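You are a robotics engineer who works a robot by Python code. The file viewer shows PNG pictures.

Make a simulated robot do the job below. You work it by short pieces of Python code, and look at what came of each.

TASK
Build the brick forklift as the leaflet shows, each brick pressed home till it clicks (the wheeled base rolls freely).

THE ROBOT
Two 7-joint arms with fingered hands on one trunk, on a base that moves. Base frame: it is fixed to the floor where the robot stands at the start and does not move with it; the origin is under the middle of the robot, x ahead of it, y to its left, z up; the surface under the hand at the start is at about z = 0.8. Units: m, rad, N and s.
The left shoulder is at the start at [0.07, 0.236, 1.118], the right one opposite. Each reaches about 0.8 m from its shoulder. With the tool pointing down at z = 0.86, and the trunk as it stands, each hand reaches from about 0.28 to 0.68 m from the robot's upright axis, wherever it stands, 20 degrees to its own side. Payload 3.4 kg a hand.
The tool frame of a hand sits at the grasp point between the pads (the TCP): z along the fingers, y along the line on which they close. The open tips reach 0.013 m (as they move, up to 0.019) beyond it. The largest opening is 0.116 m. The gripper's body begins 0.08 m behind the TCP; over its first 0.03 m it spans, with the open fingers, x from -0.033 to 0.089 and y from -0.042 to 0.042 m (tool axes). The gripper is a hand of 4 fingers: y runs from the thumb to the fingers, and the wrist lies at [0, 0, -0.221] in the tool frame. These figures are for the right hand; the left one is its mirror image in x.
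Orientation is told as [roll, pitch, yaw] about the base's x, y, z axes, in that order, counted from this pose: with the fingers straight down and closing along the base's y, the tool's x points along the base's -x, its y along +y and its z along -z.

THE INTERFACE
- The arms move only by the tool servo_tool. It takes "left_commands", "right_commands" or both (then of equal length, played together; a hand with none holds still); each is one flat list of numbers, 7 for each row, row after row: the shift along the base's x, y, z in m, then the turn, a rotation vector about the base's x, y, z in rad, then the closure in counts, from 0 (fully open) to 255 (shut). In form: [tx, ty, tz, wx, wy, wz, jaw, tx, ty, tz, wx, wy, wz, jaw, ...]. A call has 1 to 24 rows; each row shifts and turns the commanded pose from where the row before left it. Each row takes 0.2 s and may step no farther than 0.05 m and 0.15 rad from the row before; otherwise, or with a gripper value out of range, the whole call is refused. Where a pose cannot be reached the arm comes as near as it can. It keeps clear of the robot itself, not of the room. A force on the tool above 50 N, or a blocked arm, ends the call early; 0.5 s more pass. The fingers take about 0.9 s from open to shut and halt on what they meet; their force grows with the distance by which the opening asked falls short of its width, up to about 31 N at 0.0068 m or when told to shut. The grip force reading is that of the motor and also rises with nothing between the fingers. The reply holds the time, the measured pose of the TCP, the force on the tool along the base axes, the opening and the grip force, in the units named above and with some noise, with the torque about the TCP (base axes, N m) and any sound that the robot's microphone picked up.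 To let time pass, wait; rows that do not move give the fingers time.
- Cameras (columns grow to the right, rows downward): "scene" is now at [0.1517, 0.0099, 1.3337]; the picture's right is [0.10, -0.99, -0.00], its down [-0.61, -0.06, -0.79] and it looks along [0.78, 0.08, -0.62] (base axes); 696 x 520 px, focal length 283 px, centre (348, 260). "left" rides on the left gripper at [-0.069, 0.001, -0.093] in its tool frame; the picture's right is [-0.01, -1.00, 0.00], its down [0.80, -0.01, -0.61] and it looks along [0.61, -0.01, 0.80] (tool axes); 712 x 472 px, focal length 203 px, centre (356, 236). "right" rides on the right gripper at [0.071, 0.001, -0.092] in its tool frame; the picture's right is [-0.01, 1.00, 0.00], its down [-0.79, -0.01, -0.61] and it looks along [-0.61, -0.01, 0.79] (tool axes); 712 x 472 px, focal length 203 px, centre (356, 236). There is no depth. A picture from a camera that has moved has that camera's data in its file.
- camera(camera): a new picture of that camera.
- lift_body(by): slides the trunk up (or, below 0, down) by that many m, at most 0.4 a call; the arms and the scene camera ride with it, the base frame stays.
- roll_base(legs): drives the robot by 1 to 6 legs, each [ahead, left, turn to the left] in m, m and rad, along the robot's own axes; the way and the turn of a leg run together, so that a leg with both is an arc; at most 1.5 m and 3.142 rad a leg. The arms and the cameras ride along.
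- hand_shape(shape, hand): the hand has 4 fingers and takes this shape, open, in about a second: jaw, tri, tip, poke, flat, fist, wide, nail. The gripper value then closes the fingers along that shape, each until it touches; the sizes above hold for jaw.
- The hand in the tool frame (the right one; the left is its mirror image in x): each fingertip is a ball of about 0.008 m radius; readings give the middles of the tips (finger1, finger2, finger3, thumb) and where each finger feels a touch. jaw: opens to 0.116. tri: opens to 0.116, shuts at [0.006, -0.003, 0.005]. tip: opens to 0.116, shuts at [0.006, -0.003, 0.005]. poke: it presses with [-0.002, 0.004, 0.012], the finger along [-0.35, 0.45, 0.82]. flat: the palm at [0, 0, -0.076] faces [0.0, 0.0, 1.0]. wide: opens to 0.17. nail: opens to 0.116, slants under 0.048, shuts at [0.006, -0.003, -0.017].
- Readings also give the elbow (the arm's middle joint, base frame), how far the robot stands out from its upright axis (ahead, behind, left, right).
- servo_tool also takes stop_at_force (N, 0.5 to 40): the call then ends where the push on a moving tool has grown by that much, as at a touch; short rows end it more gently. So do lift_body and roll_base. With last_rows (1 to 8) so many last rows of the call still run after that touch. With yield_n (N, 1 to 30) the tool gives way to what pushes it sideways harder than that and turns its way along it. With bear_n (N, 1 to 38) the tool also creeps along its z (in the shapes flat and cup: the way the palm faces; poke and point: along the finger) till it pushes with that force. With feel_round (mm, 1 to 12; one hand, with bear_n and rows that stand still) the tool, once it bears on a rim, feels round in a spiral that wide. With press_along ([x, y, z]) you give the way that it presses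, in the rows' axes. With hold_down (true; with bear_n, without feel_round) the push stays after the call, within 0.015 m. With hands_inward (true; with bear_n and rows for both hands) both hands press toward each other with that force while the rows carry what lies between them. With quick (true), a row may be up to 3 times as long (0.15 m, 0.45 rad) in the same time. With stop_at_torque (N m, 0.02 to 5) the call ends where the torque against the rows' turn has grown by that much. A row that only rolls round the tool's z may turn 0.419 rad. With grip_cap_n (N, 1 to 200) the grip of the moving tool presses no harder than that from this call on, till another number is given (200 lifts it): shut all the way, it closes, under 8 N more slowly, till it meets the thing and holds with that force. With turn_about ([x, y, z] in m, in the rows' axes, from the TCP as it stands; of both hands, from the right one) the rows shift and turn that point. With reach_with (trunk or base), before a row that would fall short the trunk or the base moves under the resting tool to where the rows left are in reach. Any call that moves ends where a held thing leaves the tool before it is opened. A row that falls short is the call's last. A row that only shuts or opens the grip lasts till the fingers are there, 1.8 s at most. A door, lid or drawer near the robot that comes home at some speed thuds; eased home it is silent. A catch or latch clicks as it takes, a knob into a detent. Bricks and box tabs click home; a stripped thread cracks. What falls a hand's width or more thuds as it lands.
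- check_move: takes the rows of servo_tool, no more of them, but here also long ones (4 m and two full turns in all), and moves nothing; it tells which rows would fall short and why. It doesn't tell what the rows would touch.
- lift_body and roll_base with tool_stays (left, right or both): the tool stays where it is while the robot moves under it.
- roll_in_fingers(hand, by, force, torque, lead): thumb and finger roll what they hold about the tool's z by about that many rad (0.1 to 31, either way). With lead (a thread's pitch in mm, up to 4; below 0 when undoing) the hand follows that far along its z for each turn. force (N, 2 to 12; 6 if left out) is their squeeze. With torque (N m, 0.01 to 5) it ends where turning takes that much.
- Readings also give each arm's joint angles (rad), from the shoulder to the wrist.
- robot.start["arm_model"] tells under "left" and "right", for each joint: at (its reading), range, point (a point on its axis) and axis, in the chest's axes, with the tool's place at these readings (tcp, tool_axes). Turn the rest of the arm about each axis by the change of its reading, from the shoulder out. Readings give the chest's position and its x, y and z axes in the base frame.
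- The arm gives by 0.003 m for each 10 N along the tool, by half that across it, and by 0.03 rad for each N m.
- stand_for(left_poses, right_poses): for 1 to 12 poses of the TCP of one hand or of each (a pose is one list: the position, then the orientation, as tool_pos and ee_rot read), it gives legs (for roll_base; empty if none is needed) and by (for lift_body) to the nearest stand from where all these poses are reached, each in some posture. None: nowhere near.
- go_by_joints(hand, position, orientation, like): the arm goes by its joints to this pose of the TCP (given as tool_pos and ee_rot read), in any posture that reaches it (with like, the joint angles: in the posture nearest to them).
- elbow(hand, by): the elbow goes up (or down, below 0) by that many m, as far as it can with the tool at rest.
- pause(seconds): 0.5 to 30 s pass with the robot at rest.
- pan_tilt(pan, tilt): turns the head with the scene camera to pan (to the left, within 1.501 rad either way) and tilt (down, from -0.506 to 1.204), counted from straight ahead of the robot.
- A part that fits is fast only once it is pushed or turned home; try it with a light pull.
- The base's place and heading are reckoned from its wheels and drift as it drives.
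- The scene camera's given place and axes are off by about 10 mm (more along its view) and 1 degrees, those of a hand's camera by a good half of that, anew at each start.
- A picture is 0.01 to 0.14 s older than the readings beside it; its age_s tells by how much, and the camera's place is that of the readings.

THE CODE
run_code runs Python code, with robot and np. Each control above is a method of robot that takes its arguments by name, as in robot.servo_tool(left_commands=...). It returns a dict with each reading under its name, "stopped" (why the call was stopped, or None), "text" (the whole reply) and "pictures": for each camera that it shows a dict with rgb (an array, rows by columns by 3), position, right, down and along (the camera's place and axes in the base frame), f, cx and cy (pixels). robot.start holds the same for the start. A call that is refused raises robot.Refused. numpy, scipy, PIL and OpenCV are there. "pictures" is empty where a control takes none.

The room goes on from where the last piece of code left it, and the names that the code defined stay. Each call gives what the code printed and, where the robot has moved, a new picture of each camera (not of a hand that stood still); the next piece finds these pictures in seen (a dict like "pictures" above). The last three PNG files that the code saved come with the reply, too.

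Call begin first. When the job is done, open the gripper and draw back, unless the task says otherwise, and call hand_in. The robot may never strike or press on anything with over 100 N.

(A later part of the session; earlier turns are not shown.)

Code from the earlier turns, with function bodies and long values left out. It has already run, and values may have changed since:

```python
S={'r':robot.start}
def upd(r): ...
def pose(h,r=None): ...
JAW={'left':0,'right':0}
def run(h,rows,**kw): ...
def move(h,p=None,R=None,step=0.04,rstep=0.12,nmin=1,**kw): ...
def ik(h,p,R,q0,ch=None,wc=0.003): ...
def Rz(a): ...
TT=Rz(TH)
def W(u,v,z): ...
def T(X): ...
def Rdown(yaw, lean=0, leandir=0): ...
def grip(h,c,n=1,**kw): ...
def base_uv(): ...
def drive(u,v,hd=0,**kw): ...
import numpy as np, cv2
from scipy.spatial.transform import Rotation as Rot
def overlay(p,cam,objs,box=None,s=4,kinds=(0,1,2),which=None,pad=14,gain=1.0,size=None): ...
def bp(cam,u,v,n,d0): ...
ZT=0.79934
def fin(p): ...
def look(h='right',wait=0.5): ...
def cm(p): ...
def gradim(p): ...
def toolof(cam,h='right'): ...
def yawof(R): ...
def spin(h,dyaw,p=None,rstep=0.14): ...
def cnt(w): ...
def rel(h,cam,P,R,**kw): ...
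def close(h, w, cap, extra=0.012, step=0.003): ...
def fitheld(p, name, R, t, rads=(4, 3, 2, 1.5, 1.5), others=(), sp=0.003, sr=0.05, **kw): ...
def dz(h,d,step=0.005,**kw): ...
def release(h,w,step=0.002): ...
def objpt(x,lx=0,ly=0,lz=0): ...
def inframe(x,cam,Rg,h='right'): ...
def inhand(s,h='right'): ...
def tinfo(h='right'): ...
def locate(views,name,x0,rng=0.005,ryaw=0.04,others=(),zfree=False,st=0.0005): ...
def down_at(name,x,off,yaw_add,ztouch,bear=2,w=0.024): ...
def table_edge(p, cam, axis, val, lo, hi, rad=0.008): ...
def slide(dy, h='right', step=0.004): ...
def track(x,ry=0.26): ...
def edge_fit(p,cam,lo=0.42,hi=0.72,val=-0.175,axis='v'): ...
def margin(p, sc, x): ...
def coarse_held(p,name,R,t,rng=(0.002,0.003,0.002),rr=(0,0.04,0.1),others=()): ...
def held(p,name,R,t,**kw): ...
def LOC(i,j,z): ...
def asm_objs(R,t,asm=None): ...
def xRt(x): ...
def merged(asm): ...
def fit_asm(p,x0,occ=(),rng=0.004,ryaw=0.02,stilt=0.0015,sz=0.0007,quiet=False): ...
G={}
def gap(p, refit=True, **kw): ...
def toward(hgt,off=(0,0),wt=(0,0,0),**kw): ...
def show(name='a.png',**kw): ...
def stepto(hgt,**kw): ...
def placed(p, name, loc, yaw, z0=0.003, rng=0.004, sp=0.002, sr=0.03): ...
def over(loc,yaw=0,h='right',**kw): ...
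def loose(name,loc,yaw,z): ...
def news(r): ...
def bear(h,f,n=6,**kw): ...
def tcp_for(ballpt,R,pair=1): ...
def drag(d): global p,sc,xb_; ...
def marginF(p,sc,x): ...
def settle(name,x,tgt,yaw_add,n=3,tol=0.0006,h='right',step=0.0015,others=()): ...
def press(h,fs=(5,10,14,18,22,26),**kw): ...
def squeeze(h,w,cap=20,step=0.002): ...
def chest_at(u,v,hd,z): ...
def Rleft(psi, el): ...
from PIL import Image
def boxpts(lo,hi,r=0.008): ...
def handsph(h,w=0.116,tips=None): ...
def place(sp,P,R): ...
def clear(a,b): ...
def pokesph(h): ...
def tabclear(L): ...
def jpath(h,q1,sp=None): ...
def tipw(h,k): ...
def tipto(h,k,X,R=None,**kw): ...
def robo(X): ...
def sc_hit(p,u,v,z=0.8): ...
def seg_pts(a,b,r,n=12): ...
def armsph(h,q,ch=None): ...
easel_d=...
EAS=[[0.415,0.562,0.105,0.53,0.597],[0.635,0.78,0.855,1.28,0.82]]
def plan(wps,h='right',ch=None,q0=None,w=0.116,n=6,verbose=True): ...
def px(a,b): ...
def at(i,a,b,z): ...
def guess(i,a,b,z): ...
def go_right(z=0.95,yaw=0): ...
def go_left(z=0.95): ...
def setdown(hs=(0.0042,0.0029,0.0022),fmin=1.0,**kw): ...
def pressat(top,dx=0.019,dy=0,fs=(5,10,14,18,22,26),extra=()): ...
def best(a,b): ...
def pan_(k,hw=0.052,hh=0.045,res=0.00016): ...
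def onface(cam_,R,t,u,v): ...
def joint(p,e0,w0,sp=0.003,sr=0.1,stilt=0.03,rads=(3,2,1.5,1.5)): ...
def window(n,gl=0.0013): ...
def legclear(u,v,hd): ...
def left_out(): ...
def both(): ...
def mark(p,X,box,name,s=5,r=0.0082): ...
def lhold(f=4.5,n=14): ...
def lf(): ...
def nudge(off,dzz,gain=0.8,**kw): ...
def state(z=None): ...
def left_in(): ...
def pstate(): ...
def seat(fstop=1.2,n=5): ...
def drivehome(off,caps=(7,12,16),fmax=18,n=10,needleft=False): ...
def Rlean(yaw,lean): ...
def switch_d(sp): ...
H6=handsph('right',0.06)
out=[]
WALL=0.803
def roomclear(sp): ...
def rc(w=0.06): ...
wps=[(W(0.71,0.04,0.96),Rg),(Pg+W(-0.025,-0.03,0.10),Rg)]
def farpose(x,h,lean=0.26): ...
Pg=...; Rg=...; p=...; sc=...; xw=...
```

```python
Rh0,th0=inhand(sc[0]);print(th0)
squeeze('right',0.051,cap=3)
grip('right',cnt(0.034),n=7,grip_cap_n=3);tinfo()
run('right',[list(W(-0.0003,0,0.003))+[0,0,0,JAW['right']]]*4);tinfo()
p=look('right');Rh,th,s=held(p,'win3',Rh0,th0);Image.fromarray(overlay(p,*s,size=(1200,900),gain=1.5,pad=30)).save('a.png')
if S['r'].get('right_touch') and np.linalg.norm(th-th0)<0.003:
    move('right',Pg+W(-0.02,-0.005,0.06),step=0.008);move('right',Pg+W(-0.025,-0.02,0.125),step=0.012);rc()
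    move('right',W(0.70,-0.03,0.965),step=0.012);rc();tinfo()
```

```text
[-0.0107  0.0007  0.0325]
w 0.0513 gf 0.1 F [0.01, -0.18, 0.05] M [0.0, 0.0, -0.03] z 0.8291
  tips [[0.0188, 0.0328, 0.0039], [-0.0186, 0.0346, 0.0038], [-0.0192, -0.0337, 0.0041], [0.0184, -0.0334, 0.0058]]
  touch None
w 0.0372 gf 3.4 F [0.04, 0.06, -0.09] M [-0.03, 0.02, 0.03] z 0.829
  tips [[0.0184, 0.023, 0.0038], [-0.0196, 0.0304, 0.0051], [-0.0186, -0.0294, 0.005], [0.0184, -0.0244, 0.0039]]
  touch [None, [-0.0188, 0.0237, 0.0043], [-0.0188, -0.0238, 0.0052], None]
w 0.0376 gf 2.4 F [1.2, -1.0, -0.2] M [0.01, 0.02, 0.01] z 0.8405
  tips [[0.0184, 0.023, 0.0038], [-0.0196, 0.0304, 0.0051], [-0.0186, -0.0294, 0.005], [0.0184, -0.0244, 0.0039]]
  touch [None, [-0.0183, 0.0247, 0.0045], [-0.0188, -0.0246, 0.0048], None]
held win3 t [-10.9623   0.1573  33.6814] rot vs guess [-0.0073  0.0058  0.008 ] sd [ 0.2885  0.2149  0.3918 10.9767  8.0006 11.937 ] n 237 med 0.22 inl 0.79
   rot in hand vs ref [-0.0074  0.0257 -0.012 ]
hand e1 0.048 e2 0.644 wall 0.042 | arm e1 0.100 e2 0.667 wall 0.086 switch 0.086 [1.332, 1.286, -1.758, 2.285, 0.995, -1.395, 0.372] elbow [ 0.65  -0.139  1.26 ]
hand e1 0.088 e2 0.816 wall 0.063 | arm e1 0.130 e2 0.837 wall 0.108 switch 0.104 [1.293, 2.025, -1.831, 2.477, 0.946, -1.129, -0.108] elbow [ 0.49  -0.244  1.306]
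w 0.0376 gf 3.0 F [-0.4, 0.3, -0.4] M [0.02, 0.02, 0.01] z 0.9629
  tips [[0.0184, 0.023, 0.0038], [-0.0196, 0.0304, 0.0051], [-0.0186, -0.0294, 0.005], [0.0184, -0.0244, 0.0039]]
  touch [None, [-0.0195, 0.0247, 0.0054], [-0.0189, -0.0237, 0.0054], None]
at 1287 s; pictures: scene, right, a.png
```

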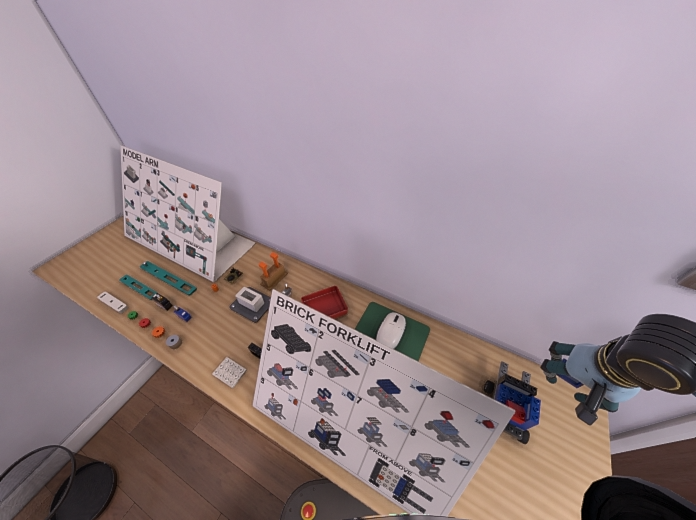

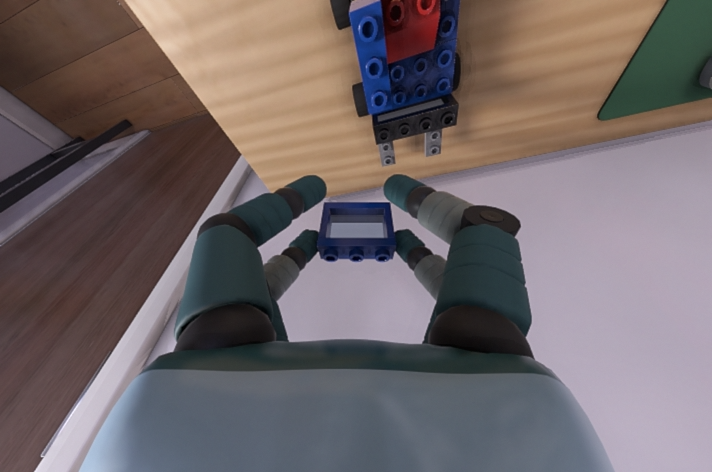

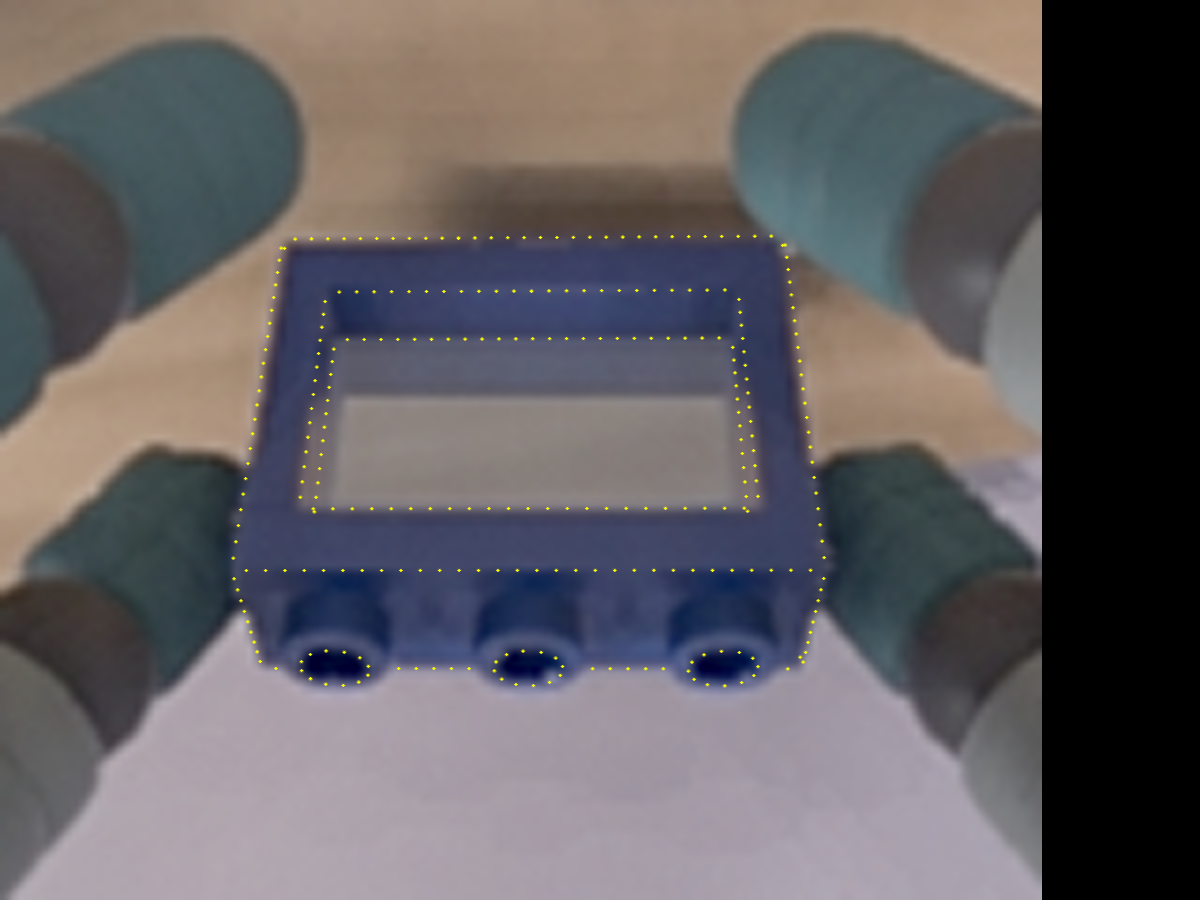

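```python
move('right',W(0.68,-0.04,0.955),step=0.012)
r=upd(robot.roll_base(legs=[[0,0,float(-base_uv()[2])]],tool_stays='right'));print(r['stopped'],base_uv());rc()
drive(0.17,0.18,0,tool_stays='right');rc();tinfo()
move('right',W(0.56,-0.08,0.945),step=0.015);move('right',W(0.51,-0.07,0.87),step=0.012);rc()
p=look('right');Rh,th,s=held(p,'win3',Rh,th);tp,tR=toolof(cm(p));Ro=TT.T@tR@Rh;print('window tilt',Ro[:2,2],'bottom',T(tp+tR@th))
for zt in (0.004,0.001):
    tp,tR=toolof(cm(p));dz('right',ZT+zt-(tp+tR@th)[2],step=0.004 if zt>0.002 else 0.001,stop_at_force=2);p=look('right');Rh,th,s=fitheld(p,'win3',Rh,th,rads=(2,1.5,1.5));print(S['r']['right_mean force'])
for k in range(4):
    if S['r']['right_mean force'][2]>0.5: break
    dz('right',-0.0007);p=look('right');tp,tR=toolof(cm(p));Rh,th,s=fitheld(p,'win3',Rh,th,rads=(2,1.5,1.5));print(S['r']['right_mean force'],T(tp+tR@th),(TT.T@tR@Rh)[:2,2])
Image.fromarray(overlay(p,*s,size=(1200,900),gain=1.5,pad=30)).save('a.png')
```

```text
None (np.float64(0.24772899454298847), np.float64(0.18956124409467243), 0.5569999999999999)
hand e1 0.091 e2 0.827 wall 0.081 | arm e1 0.122 e2 0.848 wall 0.126 switch 0.120 [1.253, 2.08, -1.873, 2.513, 0.88, -1.077, -0.094] elbow [ 0.475 -0.244  1.313]
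drive [0.169 0.18  0.004] None []
hand e1 0.090 e2 0.826 wall 0.080 | arm e1 0.122 e2 0.846 wall 0.125 switch 0.120 [1.382, 0.866, -1.698, 1.784, 1.133, -1.262, -0.276] elbow [ 0.434 -0.244  1.243]
w 0.0376 gf 3.2 F [0.0, 0.6, -0.4] M [-0.04, 0.02, -0.01] z 0.953
  tips [[0.0184, 0.023, 0.0038], [-0.0196, 0.0304, 0.0051], [-0.0186, -0.0294, 0.005], [0.0184, -0.0244, 0.0039]]
  touch [None, [-0.019, 0.024, 0.0059], [-0.0189, -0.024, 0.0055], None]
hand e1 0.095 e2 0.870 wall 0.256 | arm e1 0.128 e2 0.905 wall 0.299 switch 0.294 [1.134, 1.203, -1.906, 2.279, 0.637, -1.159, 0.072] elbow [ 0.348 -0.303  1.226]
held win3 t [-11.3543   0.074   33.8957] rot vs guess [ 0.0027 -0.0041  0.0009] sd [ 0.2654  0.2078  0.3949 10.0396  7.4239 11.0115] n 245 med 0.20 inl 0.84
   rot in hand vs ref [ 0.0028 -0.0241  0.0009]
window tilt [-0.0002  0.002 ] bottom [ 0.5256 -0.0758  0.8394]
held win3 t [-11.232    0.1276  33.7253] rot vs guess [-0.0015 -0.0006 -0.0011] sd [ 0.283   0.2169  0.4025 10.4303  7.5941 11.3495] n 237 med 0.21 inl 0.80
[0.17, 0.1, -0.28]
held win3 t [-11.0919   0.19    33.5974] rot vs guess [-0.0024  0.0007 -0.0015] sd [ 0.2818  0.2202  0.4063 10.5196  7.5003 11.3558] n 247 med 0.21 inl 0.82
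[-0.2, -0.11, -0.01]
held win3 t [-11.1118   0.1937  33.6244] rot vs guess [ 0.0001  0.0001 -0.    ] sd [ 0.2802  0.2175  0.4053 10.4272  7.5001 11.2607] n 246 med 0.20 inl 0.83
[-0.28, 0.3, -0.07] [ 0.5265 -0.0747  0.8005] [-0.0013 -0.0001]
held win3 t [-11.0315   0.1742  33.6145] rot vs guess [-0.0023  0.0148 -0.0055] sd [ 0.2937  0.2297  0.4135 11.2637  8.5925 12.3822] n 245 med 0.28 inl 0.74
[0.29, -0.28, 0.74] [ 0.5258 -0.0743  0.7981] [ 0.0129 -0.0052]
at 1310 s; pictures: scene, right, left, a.png
```

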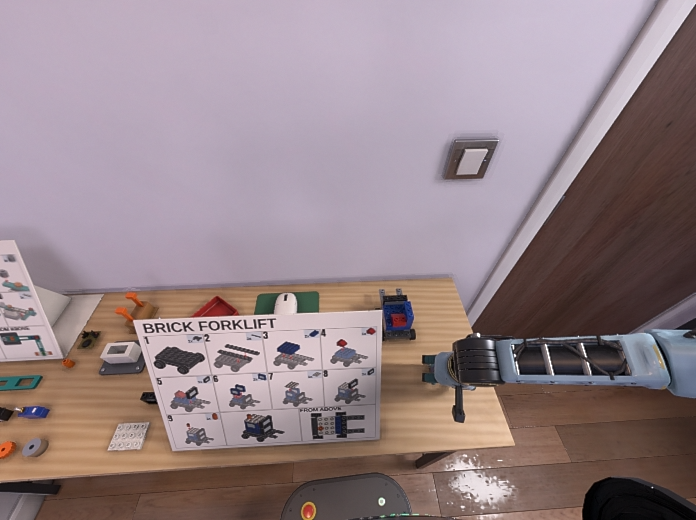

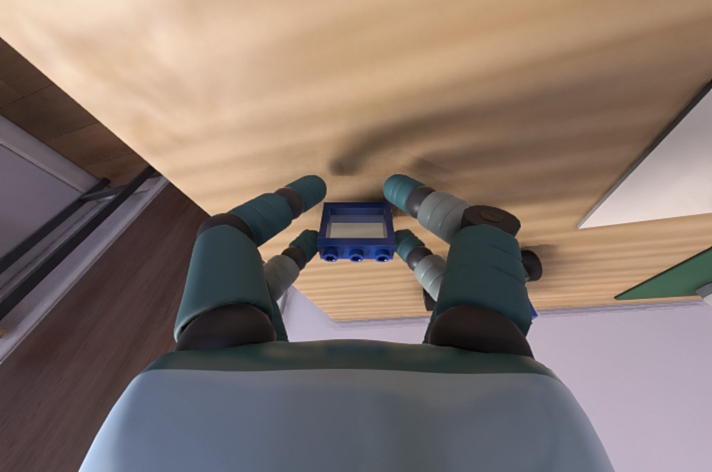

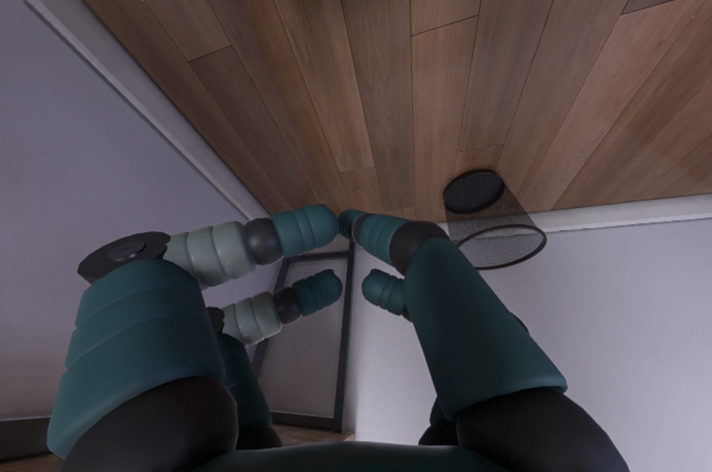

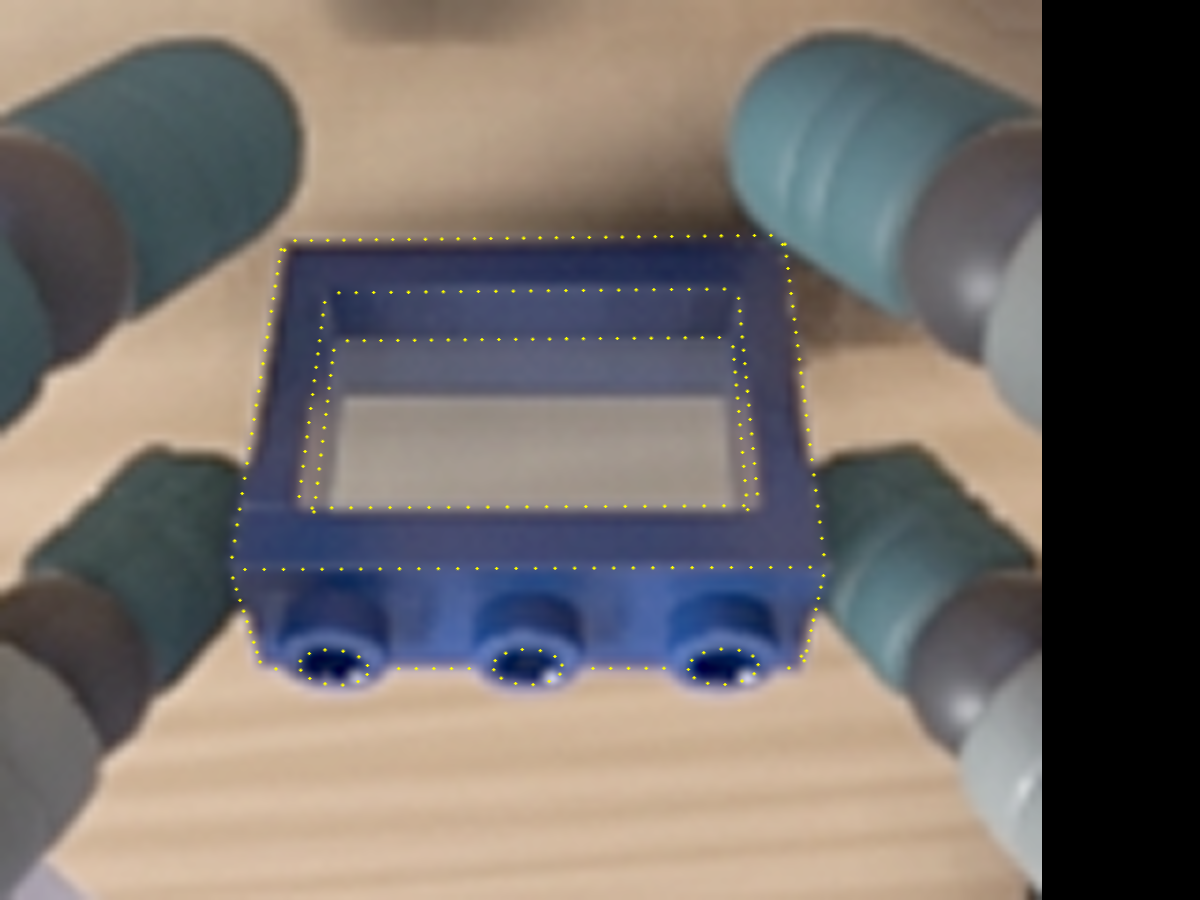

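```python
tp,tR=toolof(cm(p));X=T(tp+tR@th);Ro=TT.T@tR@Rh;x=np.array([X[0],X[1],np.arctan2(Ro[1,0],Ro[0,0]),ZT])
grip('right',cnt(0.064),n=4);dz('right',0.05,step=0.006)
move('right',objpt(x,0,-0.019,0.075),Rdown(x[2]-np.pi/2),step=0.01,rstep=0.06)
p=look('right');x,sc=locate([p],'win3',x,rng=0.005,ryaw=0.06)
p,x,sc=settle('win3',x,(0,-0.019,0.062),-np.pi/2,step=0.006,tol=0.001,n=2)
p,x,sc=settle('win3',x,(0,-0.019,0.0355),-np.pi/2,step=0.004,tol=0.0006,n=4)
Rh0,th0=inhand(sc[0]);print(th0)
squeeze('right',0.050,cap=3)
grip('right',cnt(0.034),n=7,grip_cap_n=3);tinfo()
dz('right',0.012,step=0.003);tinfo()
p=look('right');Rh,th,s=held(p,'win3',Rh0,th0);Image.fromarray(overlay(p,*s,size=(1200,900),gain=1.5,pad=30)).save('b.png')
Rm,tm=xRt(G['x']);Rg=Rdown(G['x'][2]+np.pi/2);Pg=tm+Rm@(LOC(2,3,0.0256)+[0,0.019+0.003,0.035+0.05])
q=plan([(W(0.56,-0.07,0.96),Rdown(0)),(W(0.64,-0.02,0.96),Rg),(Pg,Rg),(Pg-[0,0,0.05],Rg)],w=0.055)
```

```text
win3 u,v,yaw,z [ 0.5265 -0.0752  1.2906  0.7993] tilt [ 0. -0.] n 272 med 0.27 inl 0.88
win3 u,v,yaw,z [ 0.5266 -0.0751  1.2932  0.7993] tilt [-0. -0.] n 271 med 0.28 inl 0.93
tool in obj frame [ -0.1207 -17.7446  73.197 ] [-0.0005  0.0028  0.0113]
win3 u,v,yaw,z [ 0.5269 -0.075   1.2926  0.7993] tilt [0. 0.] n 275 med 0.21 inl 0.89
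tool in obj frame [ -0.0018 -17.9603  63.4284] [-0.0003  0.0043  0.0033]
win3 u,v,yaw,z [ 0.5253 -0.0746  1.2888  0.7993] tilt [-0.     -0.0001] n 272 med 0.19 inl 0.87
tool in obj frame [  0.4317 -19.4899  62.1158] [-0.0027 -0.0041  0.0066]
win3 u,v,yaw,z [ 0.5253 -0.0746  1.2895  0.7993] tilt [-0.     -0.0001] n 272 med 0.20 inl 0.86
tool in obj frame [  0.4182 -19.4796  62.1131] [-0.0027 -0.0041  0.006 ]
win3 u,v,yaw,z [ 0.5262 -0.0738  1.2929  0.7993] tilt [-0. -0.] n 291 med 0.27 inl 0.87
tool in obj frame [ -0.3488 -18.518   35.2786] [-0.0022 -0.004  -0.005 ]
[0.0187 0.0003 0.0352]
w 0.0498 gf 0.0 F [0.18, 0.14, 0.06] M [0.03, 0.0, 0.02] z 0.8349
  tips [[0.0184, 0.0323, 0.0047], [-0.0196, 0.0334, 0.0044], [-0.0198, -0.0332, 0.005], [0.0176, -0.0329, 0.0039]]
  touch None
w 0.0408 gf 3.0 F [-0.03, -0.1, -0.11] M [-0.01, 0.0, 0.0] z 0.8349
  tips [[0.0196, 0.0308, 0.0051], [-0.0195, 0.0242, 0.0043], [-0.0183, -0.0221, 0.0037], [0.0189, -0.0293, 0.005]]
  touch [[0.0187, 0.0243, 0.0048], None, None, [0.0194, -0.0232, 0.0052]]
w 0.0408 gf 3.1 F [0.7, 0.2, -0.1] M [-0.01, -0.02, 0.01] z 0.8462
  tips [[0.0196, 0.0308, 0.0051], [-0.0195, 0.0242, 0.0043], [-0.0183, -0.0221, 0.0037], [0.0189, -0.0293, 0.005]]
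  touch [[0.0185, 0.0238, 0.0054], None, None, [0.0192, -0.0235, 0.0045]]
held win3 t [18.2912  0.5057 36.5979] rot vs guess [-0.009   0.0015  0.0017] sd [0.1328 0.1433 0.3504 5.6047 4.292  4.8422] n 269 med 0.20 inl 0.90
   rot in hand vs ref [-0.009   0.0015  0.0017]
[ 0.56 -0.07  0.96] q [ 1.18  1.16 -1.49  2.09  1.3  -1.41 -0.62] err 0.0000 margin 0.42 hand e1,e2,wall [101. 872. 181.] arm [124. 906. 191.]
[ 0.64 -0.02  0.96] q [ 1.35  0.83 -1.62  1.73  1.39 -1.39 -2.18] err 0.0000 margin 0.48 hand e1,e2,wall [ 78. 820.  98.] arm [133. 842. 111.]
[0.649 0.061 0.942] q [ 1.34  0.57 -1.65  1.59  1.37 -1.37 -2.06] err 0.0000 margin 0.62 hand e1,e2,wall [ 18. 737.  89.] arm [ 88. 759. 102.]
[0.649 0.061 0.892] q [ 1.21  0.54 -1.62  1.5   1.27 -1.32 -2.09] err 0.0000 margin 0.64 hand e1,e2,wall [ 11. 735.  89.] arm [ 59. 754. 102.]
at 1328 s; pictures: scene, right, b.png
```

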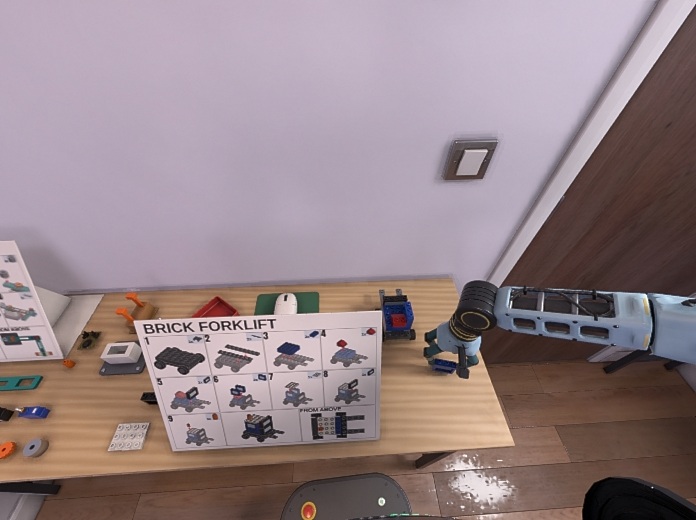

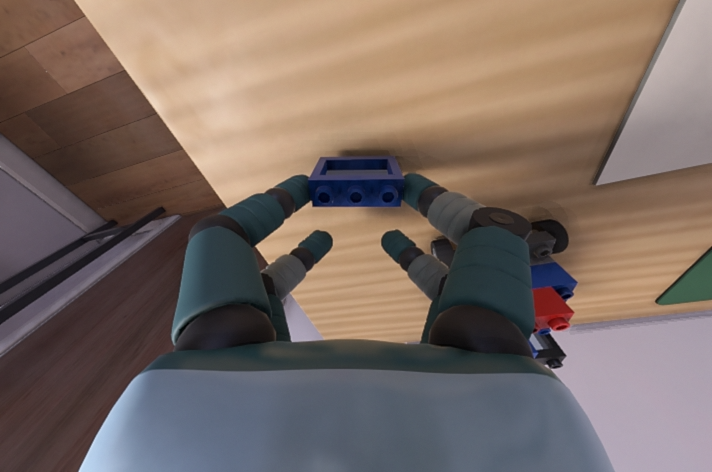

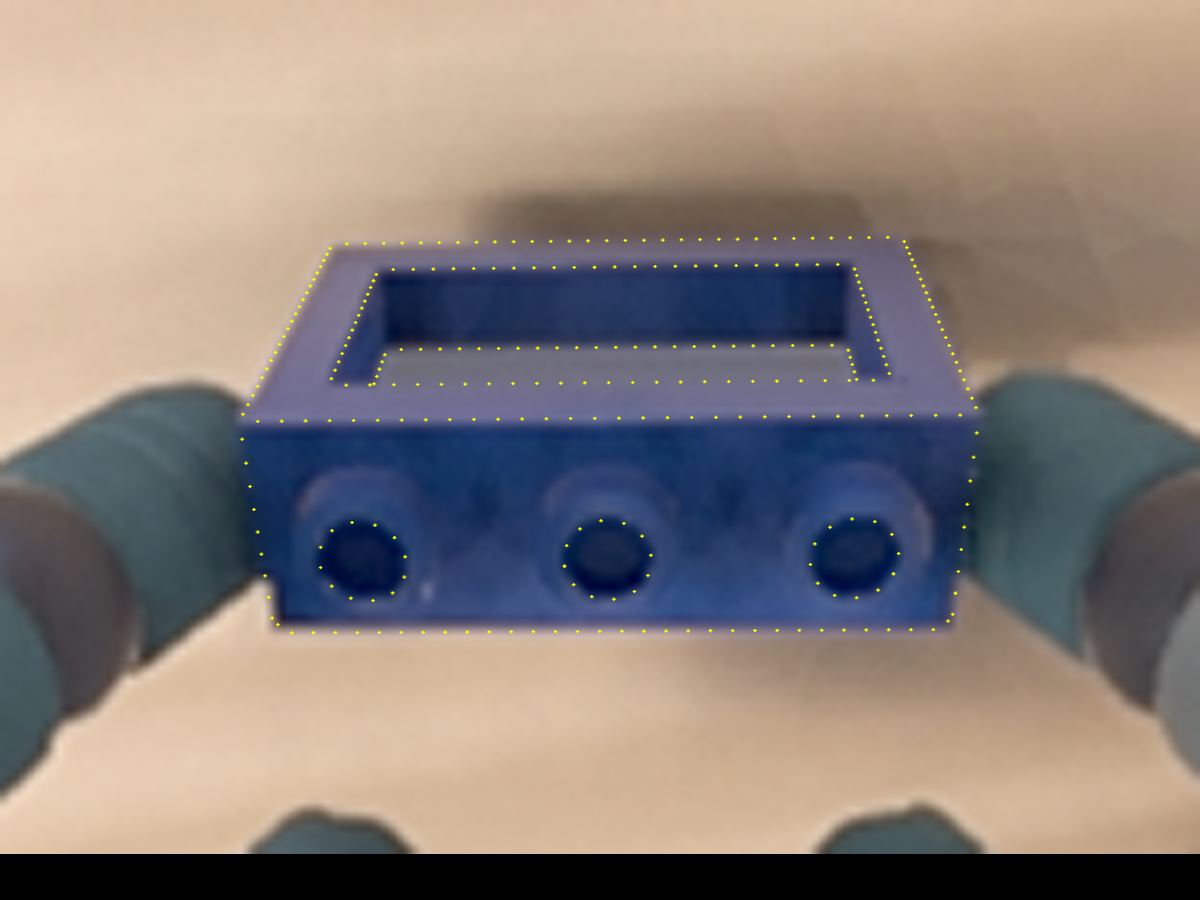

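```python
G.update(name='win3',Rh=Rh,th=th,Rh0=Rh,th0=th,loc=LOC(2,3,0.0256),yaw=np.pi,h='right')
move('right',W(0.55,-0.075,0.96),step=0.015);move('right',W(0.62,-0.04,0.96),Rdown(0.6),step=0.012,rstep=0.08);move('right',W(0.648,0.02,0.96),Rg,step=0.012,rstep=0.08);move('right',Pg+[0,0,0.01],Rg,step=0.01);rc(0.05)
p=look('right');Rh,th,s=held(p,'win3',Rh,th);G.update(Rh=Rh,th=th,Rh0=Rh,th0=th);G['x']=np.r_[G['x'][:4],0,0]
e,w=gap(p,rng=0.009);show('b.png')
if np.abs(e[:2]).max()<0.012:
    toward(0.027,off=(0,0.003),step=0.005,stop_at_force=3);gap(look('right'),rng=0.003,ryaw=0.02)
    toward(0.008,off=(0,0.0025),step=0.002,stop_at_force=2);gap(look('right'),rng=0.003,ryaw=0.02)
    stepto(0.0065,off=(0,0.001));e,w=stepto(0.0057,off=(0,0.0001))
    for k in range(3):
        if np.abs(e[:2]).max()<0.0005 and e[2]>0.0046: break
        e,w=stepto(0.0055,off=(0,0.0001))
show(gain=1.5);rc(0.05)
```

```text
hand e1 0.020 e2 0.740 wall 0.091 | arm e1 0.095 e2 0.763 wall 0.106 switch 0.137 [1.4, 0.593, -1.7, 1.627, 1.412, -1.349, -2.035] elbow [ 0.479 -0.188  1.242]
held win3 t [18.272   0.4862 36.6183] rot vs guess [0.0029 0.0008 0.0049] sd [0.1274 0.1396 0.3558 5.784  4.3559 4.9759] n 269 med 0.19 inl 0.88
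   rot in hand vs ref [0.0029 0.0008 0.0049]
held win3 t [18.2721  0.486  36.619 ] rot vs guess [0.     0.     0.0001] sd [0.1233 0.1259 0.3298 4.9578 3.9527 4.4078] n 269 med 0.19 inl 0.88
asm [ 0.6537  0.0132 -0.046   0.8211 -0.001  -0.0001] n 1081 med 0.27 inl 0.81
  GAP mm [-2.39  2.87 58.  ] rot [-0.0028  0.0051 -0.0009]
held win3 t [18.2657  0.5361 36.6879] rot vs guess [-0.001   0.0011  0.0008] sd [0.1272 0.1316 0.3339 5.0696 3.9774 4.4349] n 268 med 0.20 inl 0.88
asm [ 0.6533  0.0136 -0.0439  0.821  -0.0008  0.0003] n 995 med 0.28 inl 0.78
  GAP mm [-0.8   3.14 27.15] rot [-0.0042  0.0068 -0.0016]
held win3 t [18.3986  0.5084 36.514 ] rot vs guess [-0.0003  0.0001 -0.0031] sd [0.1447 0.1362 0.3376 5.167  4.4726 4.7885] n 247 med 0.24 inl 0.79
asm [ 0.6548  0.0129 -0.0438  0.8215 -0.001   0.0005] n 867 med 0.29 inl 0.80
  GAP mm [0.09 0.82 8.59] rot [-0.0025 -0.0012  0.0108]
held win3 t [18.3884  0.4928 36.5012] rot vs guess [-0.0002 -0.0006  0.0004] sd [0.1451 0.1326 0.3308 5.006  4.5186 4.8322] n 243 med 0.24 inl 0.79
asm [ 0.6547  0.0128 -0.0445  0.8209 -0.0012  0.0002] n 862 med 0.30 inl 0.76
  GAP mm [0.64 2.22 6.05] rot [ 0.0052 -0.0021  0.0026]
  F [-0.17, -0.02, -0.16] M [0.0, 0.01, -0.03]
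held win3 t [18.3582  0.4893 36.417 ] rot vs guess [-0.     -0.0028 -0.0012] sd [0.152  0.1425 0.3371 5.166  4.4778 4.7541] n 232 med 0.21 inl 0.84
asm [ 0.6541  0.0129 -0.0445  0.8207 -0.001   0.0002] n 832 med 0.27 inl 0.81
  GAP mm [0.4 0.2 5.8] rot [ 0.008  -0.0006 -0.0059]
  F [0.4, 0.04, -0.04] M [-0.04, -0.02, 0.0]
hand e1 0.016 e2 0.741 wall 0.089 | arm e1 0.064 e2 0.762 wall 0.105 switch 0.132 [1.323, 0.559, -1.756, 1.536, 1.36, -1.237, -2.056] elbow [ 0.478 -0.177  1.224]
at 1347 s; pictures: scene, right, b.png, a.png
```

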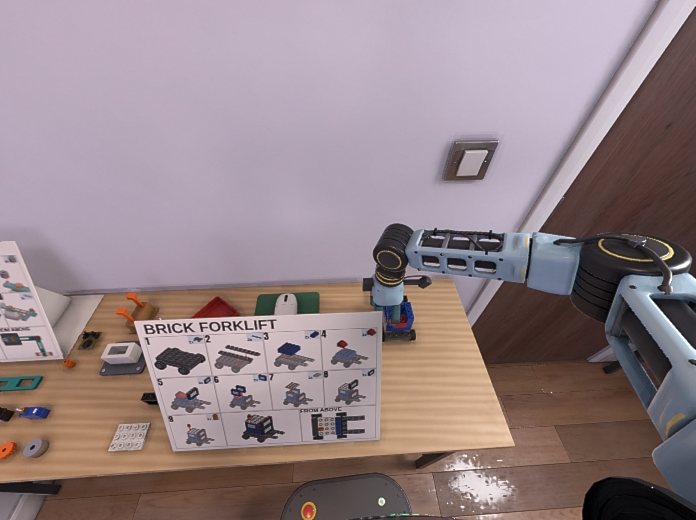

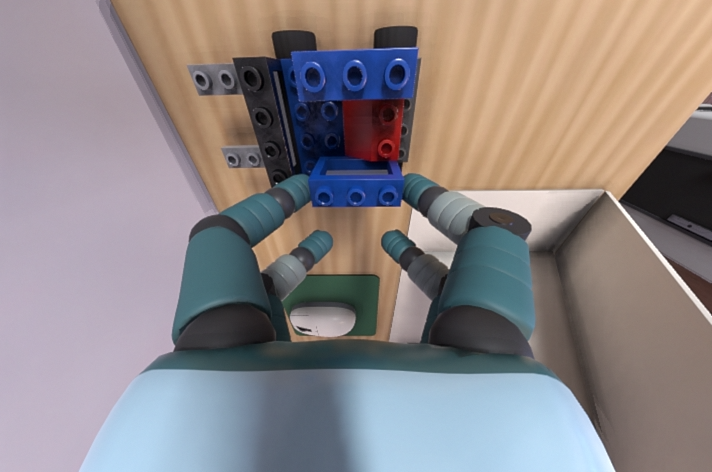

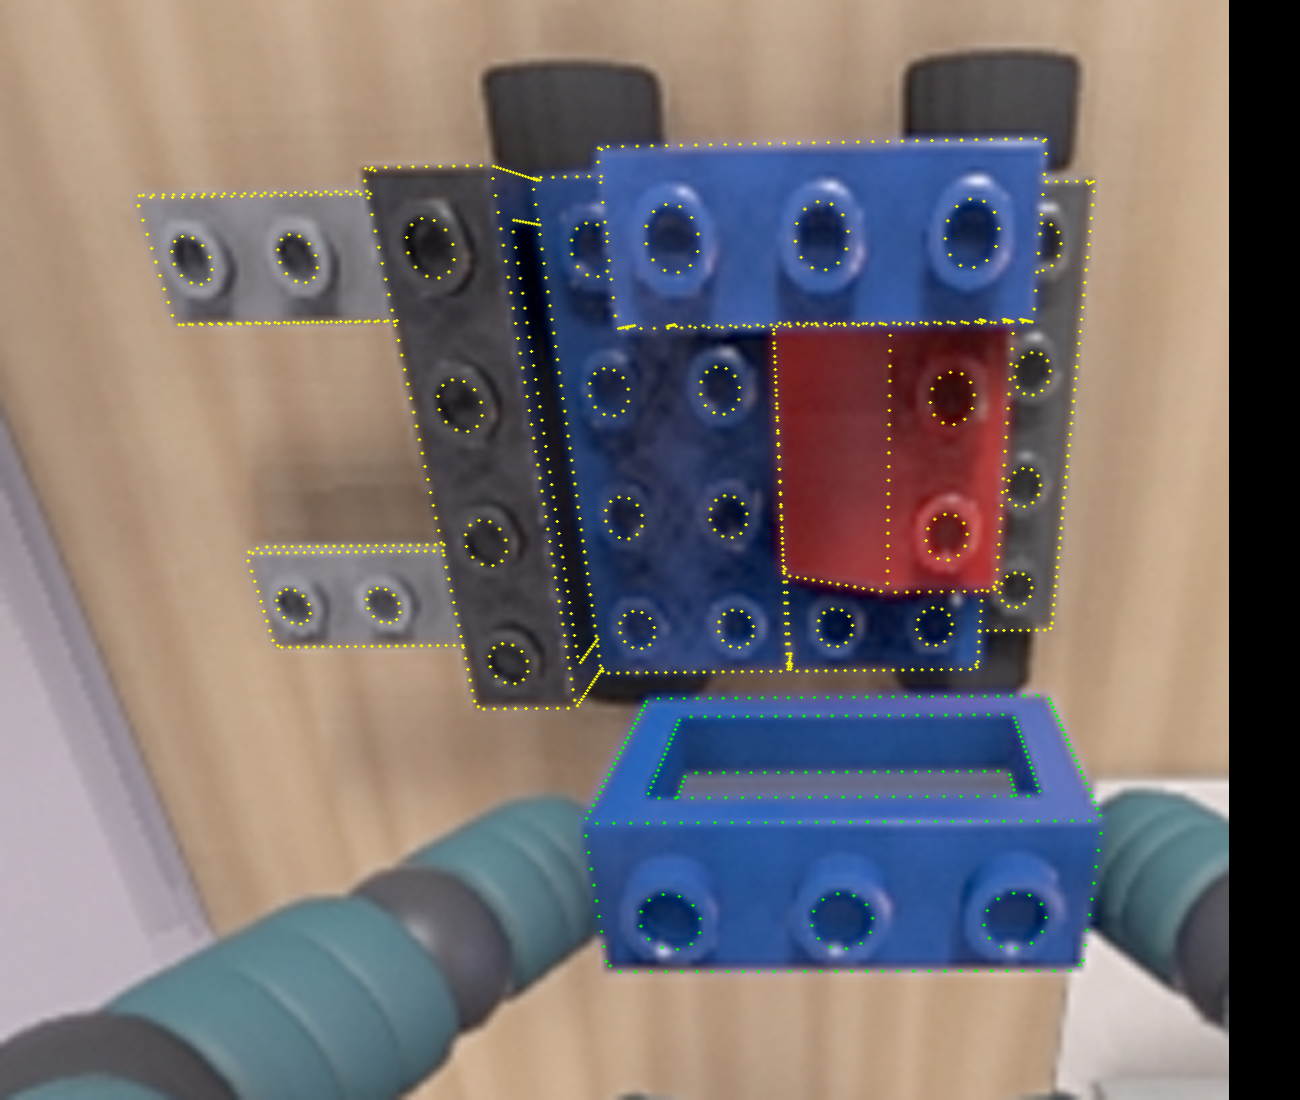

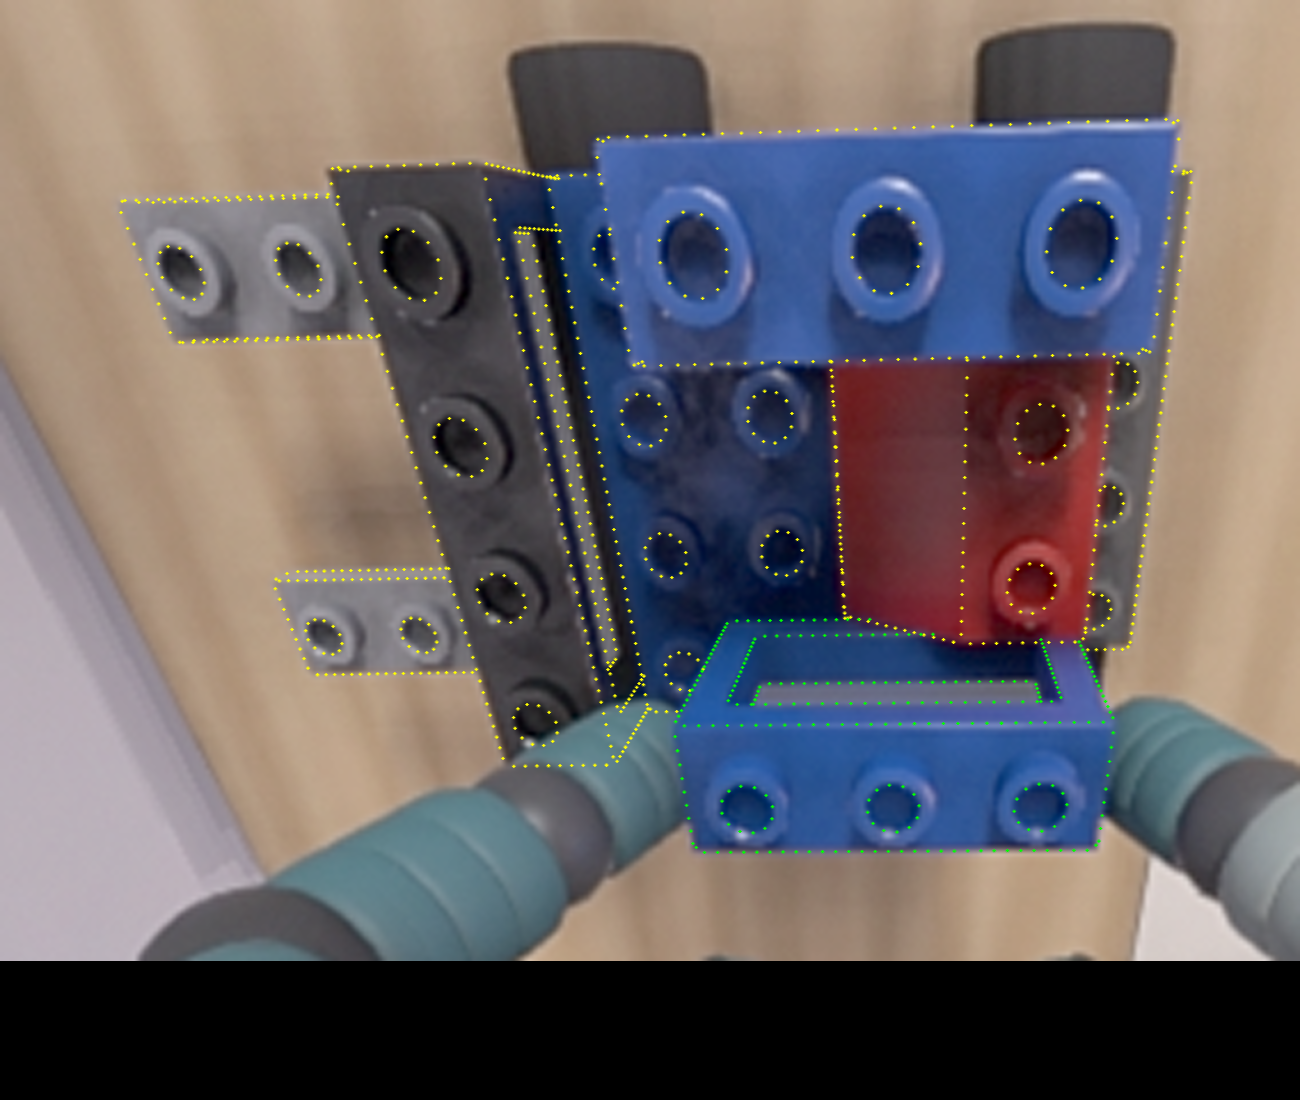

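```python
import inspect
off,e,w=seat()
print(off,e,w)
```

```text
held win3 t [18.3561  0.4924 36.3558] rot vs guess [ 0.0005 -0.0011 -0.0004] sd [0.1515 0.1416 0.3383 5.1452 4.4599 4.7768] n 230 med 0.21 inl 0.84
asm [ 0.6542  0.0128 -0.0444  0.8206 -0.001   0.0003] n 830 med 0.28 inl 0.82
  GAP mm [0.43 0.16 5.92] rot [ 0.009  -0.0013 -0.0057]
     pinch over seat [ 0.38 -0.12 37.34] F [-0.1 -0.  -0.1] L [ 0.   0.  -0.2] gf 3.4
held win3 t [18.3178  0.4723 36.3675] rot vs guess [ 0.0003 -0.0018  0.0008] sd [0.1489 0.1421 0.3378 5.141  4.3758 4.752 ] n 242 med 0.23 inl 0.83
asm [ 0.6532  0.0135 -0.0429  0.8216 -0.0011  0.0005] n 842 med 0.28 inl 0.81
  GAP mm [0.28 0.48 5.16] rot [ 0.0098  0.0005 -0.0063]
     pinch over seat [ 0.29  0.17 36.57] F [-0.  0.  0.] L [0.3 0.1 0. ] gf 2.9
held win3 t [18.3847  0.5342 36.2269] rot vs guess [-0.0005 -0.0028  0.0002] sd [0.1505 0.1459 0.3379 5.1515 4.3284 4.7463] n 234 med 0.22 inl 0.88
asm [ 0.6536  0.014  -0.0431  0.8211 -0.0011  0.0003] n 837 med 0.28 inl 0.79
  GAP mm [-0.67  0.54  4.12] rot [ 0.0116  0.0003 -0.0066]
     pinch over seat [-0.66  0.18 35.54] F [-0.2  0.4 -0.4] L [-0.2  0.2  0.1] gf 3.0
held win3 t [18.3808  0.5115 36.1081] rot vs guess [ 0.0001 -0.0023 -0.003 ] sd [0.158  0.1508 0.3469 5.2731 4.4842 4.8326] n 220 med 0.24 inl 0.88
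asm [ 0.6548  0.0133 -0.0427  0.8219 -0.001   0.0002] n 827 med 0.29 inl 0.80
  GAP mm [-0.2  -0.08  3.46] rot [ 0.0104 -0.0002 -0.0021]
     pinch over seat [-0.21 -0.41 34.87] F [ 0.2 -0.2  0.1] L [-0.2  0.2  0.1] gf 3.3
held win3 t [18.9257  0.4405 35.7581] rot vs guess [ 0.0009  0.0141 -0.0031] sd [0.1546 0.1419 0.3373 5.175  4.521  5.0677] n 229 med 0.23 inl 0.87
asm [ 0.6544  0.0133 -0.0446  0.8219 -0.001  -0.0004] n 826 med 0.26 inl 0.80
  GAP mm [-0.16 -0.01  3.44] rot [-0.0066 -0.0025 -0.0018]
     pinch over seat [-0.24  0.2  34.85] F [ 0.1 -0.   0.9] L [ 0.4 -0.2 -0.2] gf 2.9
held win3 t [18.7392  0.458  35.3551] rot vs guess [-0.0018  0.0083  0.0007] sd [0.1554 0.1486 0.3323 5.2891 4.3958 4.8301] n 227 med 0.23 inl 0.84
asm [ 0.6559  0.0133 -0.0449  0.8209 -0.0011  0.0002] n 822 med 0.28 inl 0.78
  GAP mm [-0.21 -0.22  3.1 ] rot [-0.0025  0.0007 -0.005 ]
     pinch over seat [-0.18 -0.14 34.52] F [0.  0.1 2.6] L [ 0.3 -0.2  0. ] gf 3.1
[-0.0002 -0.0001  0.0345] [-0.0002 -0.0002  0.0031] [-0.0025  0.0007 -0.005 ]
at 1354 s; pictures: scene, right
```

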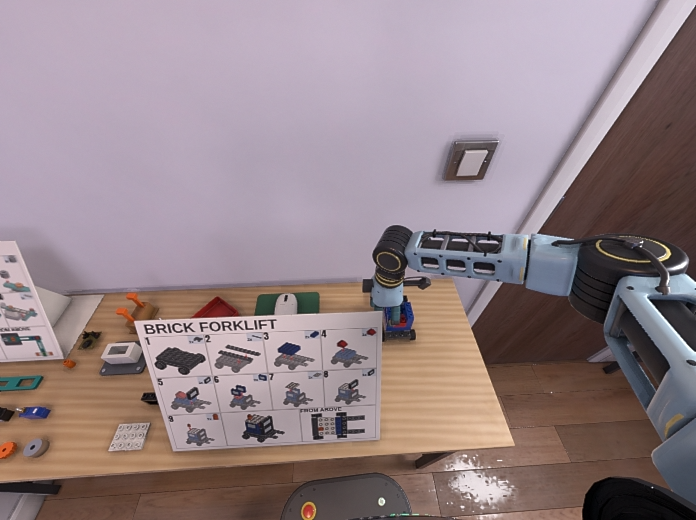

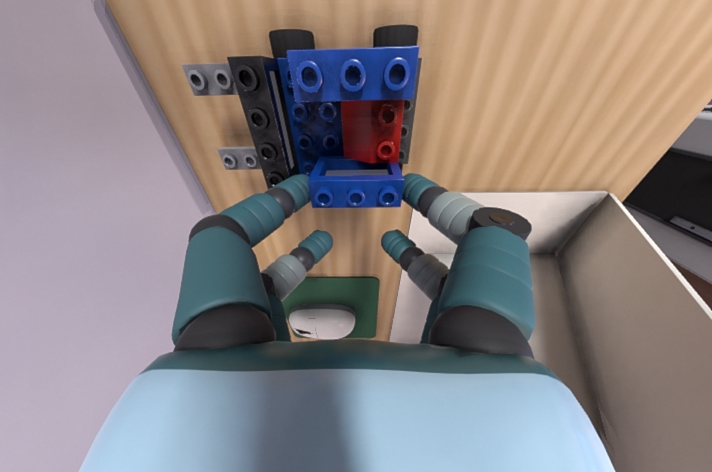

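```python
ok=drivehome(off)
print(ok)
```

```text
held win3 t [18.3333  0.6275 35.0823] rot vs guess [ 0.0037 -0.0035 -0.0008] sd [0.153  0.1474 0.345  5.2552 4.3257 5.007 ] n 222 med 0.19 inl 0.85
asm [ 0.6546  0.0143 -0.044   0.822  -0.001   0.0001] n 824 med 0.29 inl 0.79
  GAP mm [-0.36 -0.2   2.87] rot [ 0.0079 -0.0022 -0.0036]
     pinch over seat [-0.42 -0.44 34.29] F [-0.   0.2  2.4] L [ 0.1 -0.3 -0. ] gf 16.6
held win3 t [18.6086  0.5517 34.8466] rot vs guess [ 0.0067  0.0045 -0.004 ] sd [0.154  0.1476 0.3466 5.2331 4.3843 4.8323] n 222 med 0.21 inl 0.90
asm [ 0.6544  0.0143 -0.0445  0.8219 -0.0011  0.0003] n 832 med 0.28 inl 0.79
  GAP mm [-0.32 -0.18  2.96] rot [-0.0007 -0.0062  0.0002]
     pinch over seat [-0.51 -0.15 34.37] F [-0.  -0.   3.9] L [-0.  -0.3  0.1] gf 16.0
held win3 t [19.1523  0.5324 34.5488] rot vs guess [ 0.0079  0.021  -0.0011] sd [0.1598 0.1471 0.3461 5.2102 4.5275 5.0147] n 214 med 0.22 inl 0.86
asm [ 0.6551  0.0122 -0.0431  0.8204 -0.0011  0.    ] n 820 med 0.30 inl 0.78
  GAP mm [-0.24 -0.07  2.68] rot [-0.0186 -0.0088 -0.0034]
     pinch over seat [-0.51  0.52 34.09] F [ 0.  -0.4  5.9] L [-0.2 -0.3  0. ] gf 15.9
held win3 t [18.9524  0.5282 34.4874] rot vs guess [ 0.0091  0.0148 -0.0039] sd [0.1534 0.1411 0.3346 5.1789 4.5391 4.8702] n 231 med 0.22 inl 0.82
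asm [ 0.6563  0.0141 -0.0456  0.8207 -0.0012  0.0003] n 820 med 0.28 inl 0.77
  GAP mm [-0.28 -0.16  2.67] rot [-0.0138 -0.0099  0.0002]
     pinch over seat [-0.59  0.28 34.09] F [-0.3 -0.2  6.1] L [ 0.4 -0.1  0.1] gf 16.1
held win3 t [18.8646  0.5911 34.3571] rot vs guess [ 0.0087  0.0125 -0.0034] sd [0.1555 0.1463 0.339  5.2291 4.4803 5.0506] n 220 med 0.22 inl 0.88
asm [ 0.656   0.0141 -0.0459  0.8206 -0.0013  0.0003] n 817 med 0.30 inl 0.76
  GAP mm [-0.3  -0.15  2.52] rot [-0.0121 -0.0102  0.0001]
     pinch over seat [-0.62  0.23 33.93] F [-0.   0.5  8.2] L [-0.1 -0.2 -0.1] gf 15.7
held win3 t [18.3235  0.6671 34.4087] rot vs guess [ 0.0084 -0.0074 -0.0055] sd [0.1661 0.1572 0.3586 5.3519 4.5416 4.8028] n 212 med 0.24 inl 0.88
asm [ 0.655   0.014  -0.046   0.8215 -0.0011  0.0002] n 826 med 0.31 inl 0.75
  GAP mm [-0.35 -0.33  1.29] rot [ 0.0098 -0.009   0.0017]
     pinch over seat [-0.63 -0.64 32.7 ] F [ 0.2 -0.1  6.7] L [-0.2  0.  -0.2] gf 15.7
held win3 t [18.2     0.6902 34.5141] rot vs guess [ 0.0082 -0.0078 -0.0059] sd [0.1626 0.1567 0.358  5.3554 4.4291 4.7075] n 209 med 0.21 inl 0.90
asm [ 0.6552  0.0129 -0.0457  0.8214 -0.0011 -0.0002] n 823 med 0.27 inl 0.78
  GAP mm [-0.33 -0.24  0.53] rot [ 0.0103 -0.0106  0.0017]
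     pinch over seat [-0.67 -0.56 31.94] F [-0.2 -0.2  8. ] L [-0.   0.1 -0.2] gf 15.5
held win3 t [18.7968  0.6023 34.335 ] rot vs guess [ 0.0091  0.0109 -0.0029] sd [0.1587 0.1524 0.3484 5.327  4.4559 5.172 ] n 218 med 0.23 inl 0.88
asm [ 0.6568  0.0137 -0.0454  0.8214 -0.0012  0.0001] n 801 med 0.31 inl 0.78
  GAP mm [-0.26 -0.16  0.21] rot [-0.0092 -0.011  -0.0008]
     pinch over seat [-0.61  0.13 31.62] F [-0.   0.3  7.3] L [ 0.7 -0.1  0.1] gf 15.8
HEARD click
F at click [-0.7, 0.2, 9.9]
True
at 1371 s; pictures: scene, right
```

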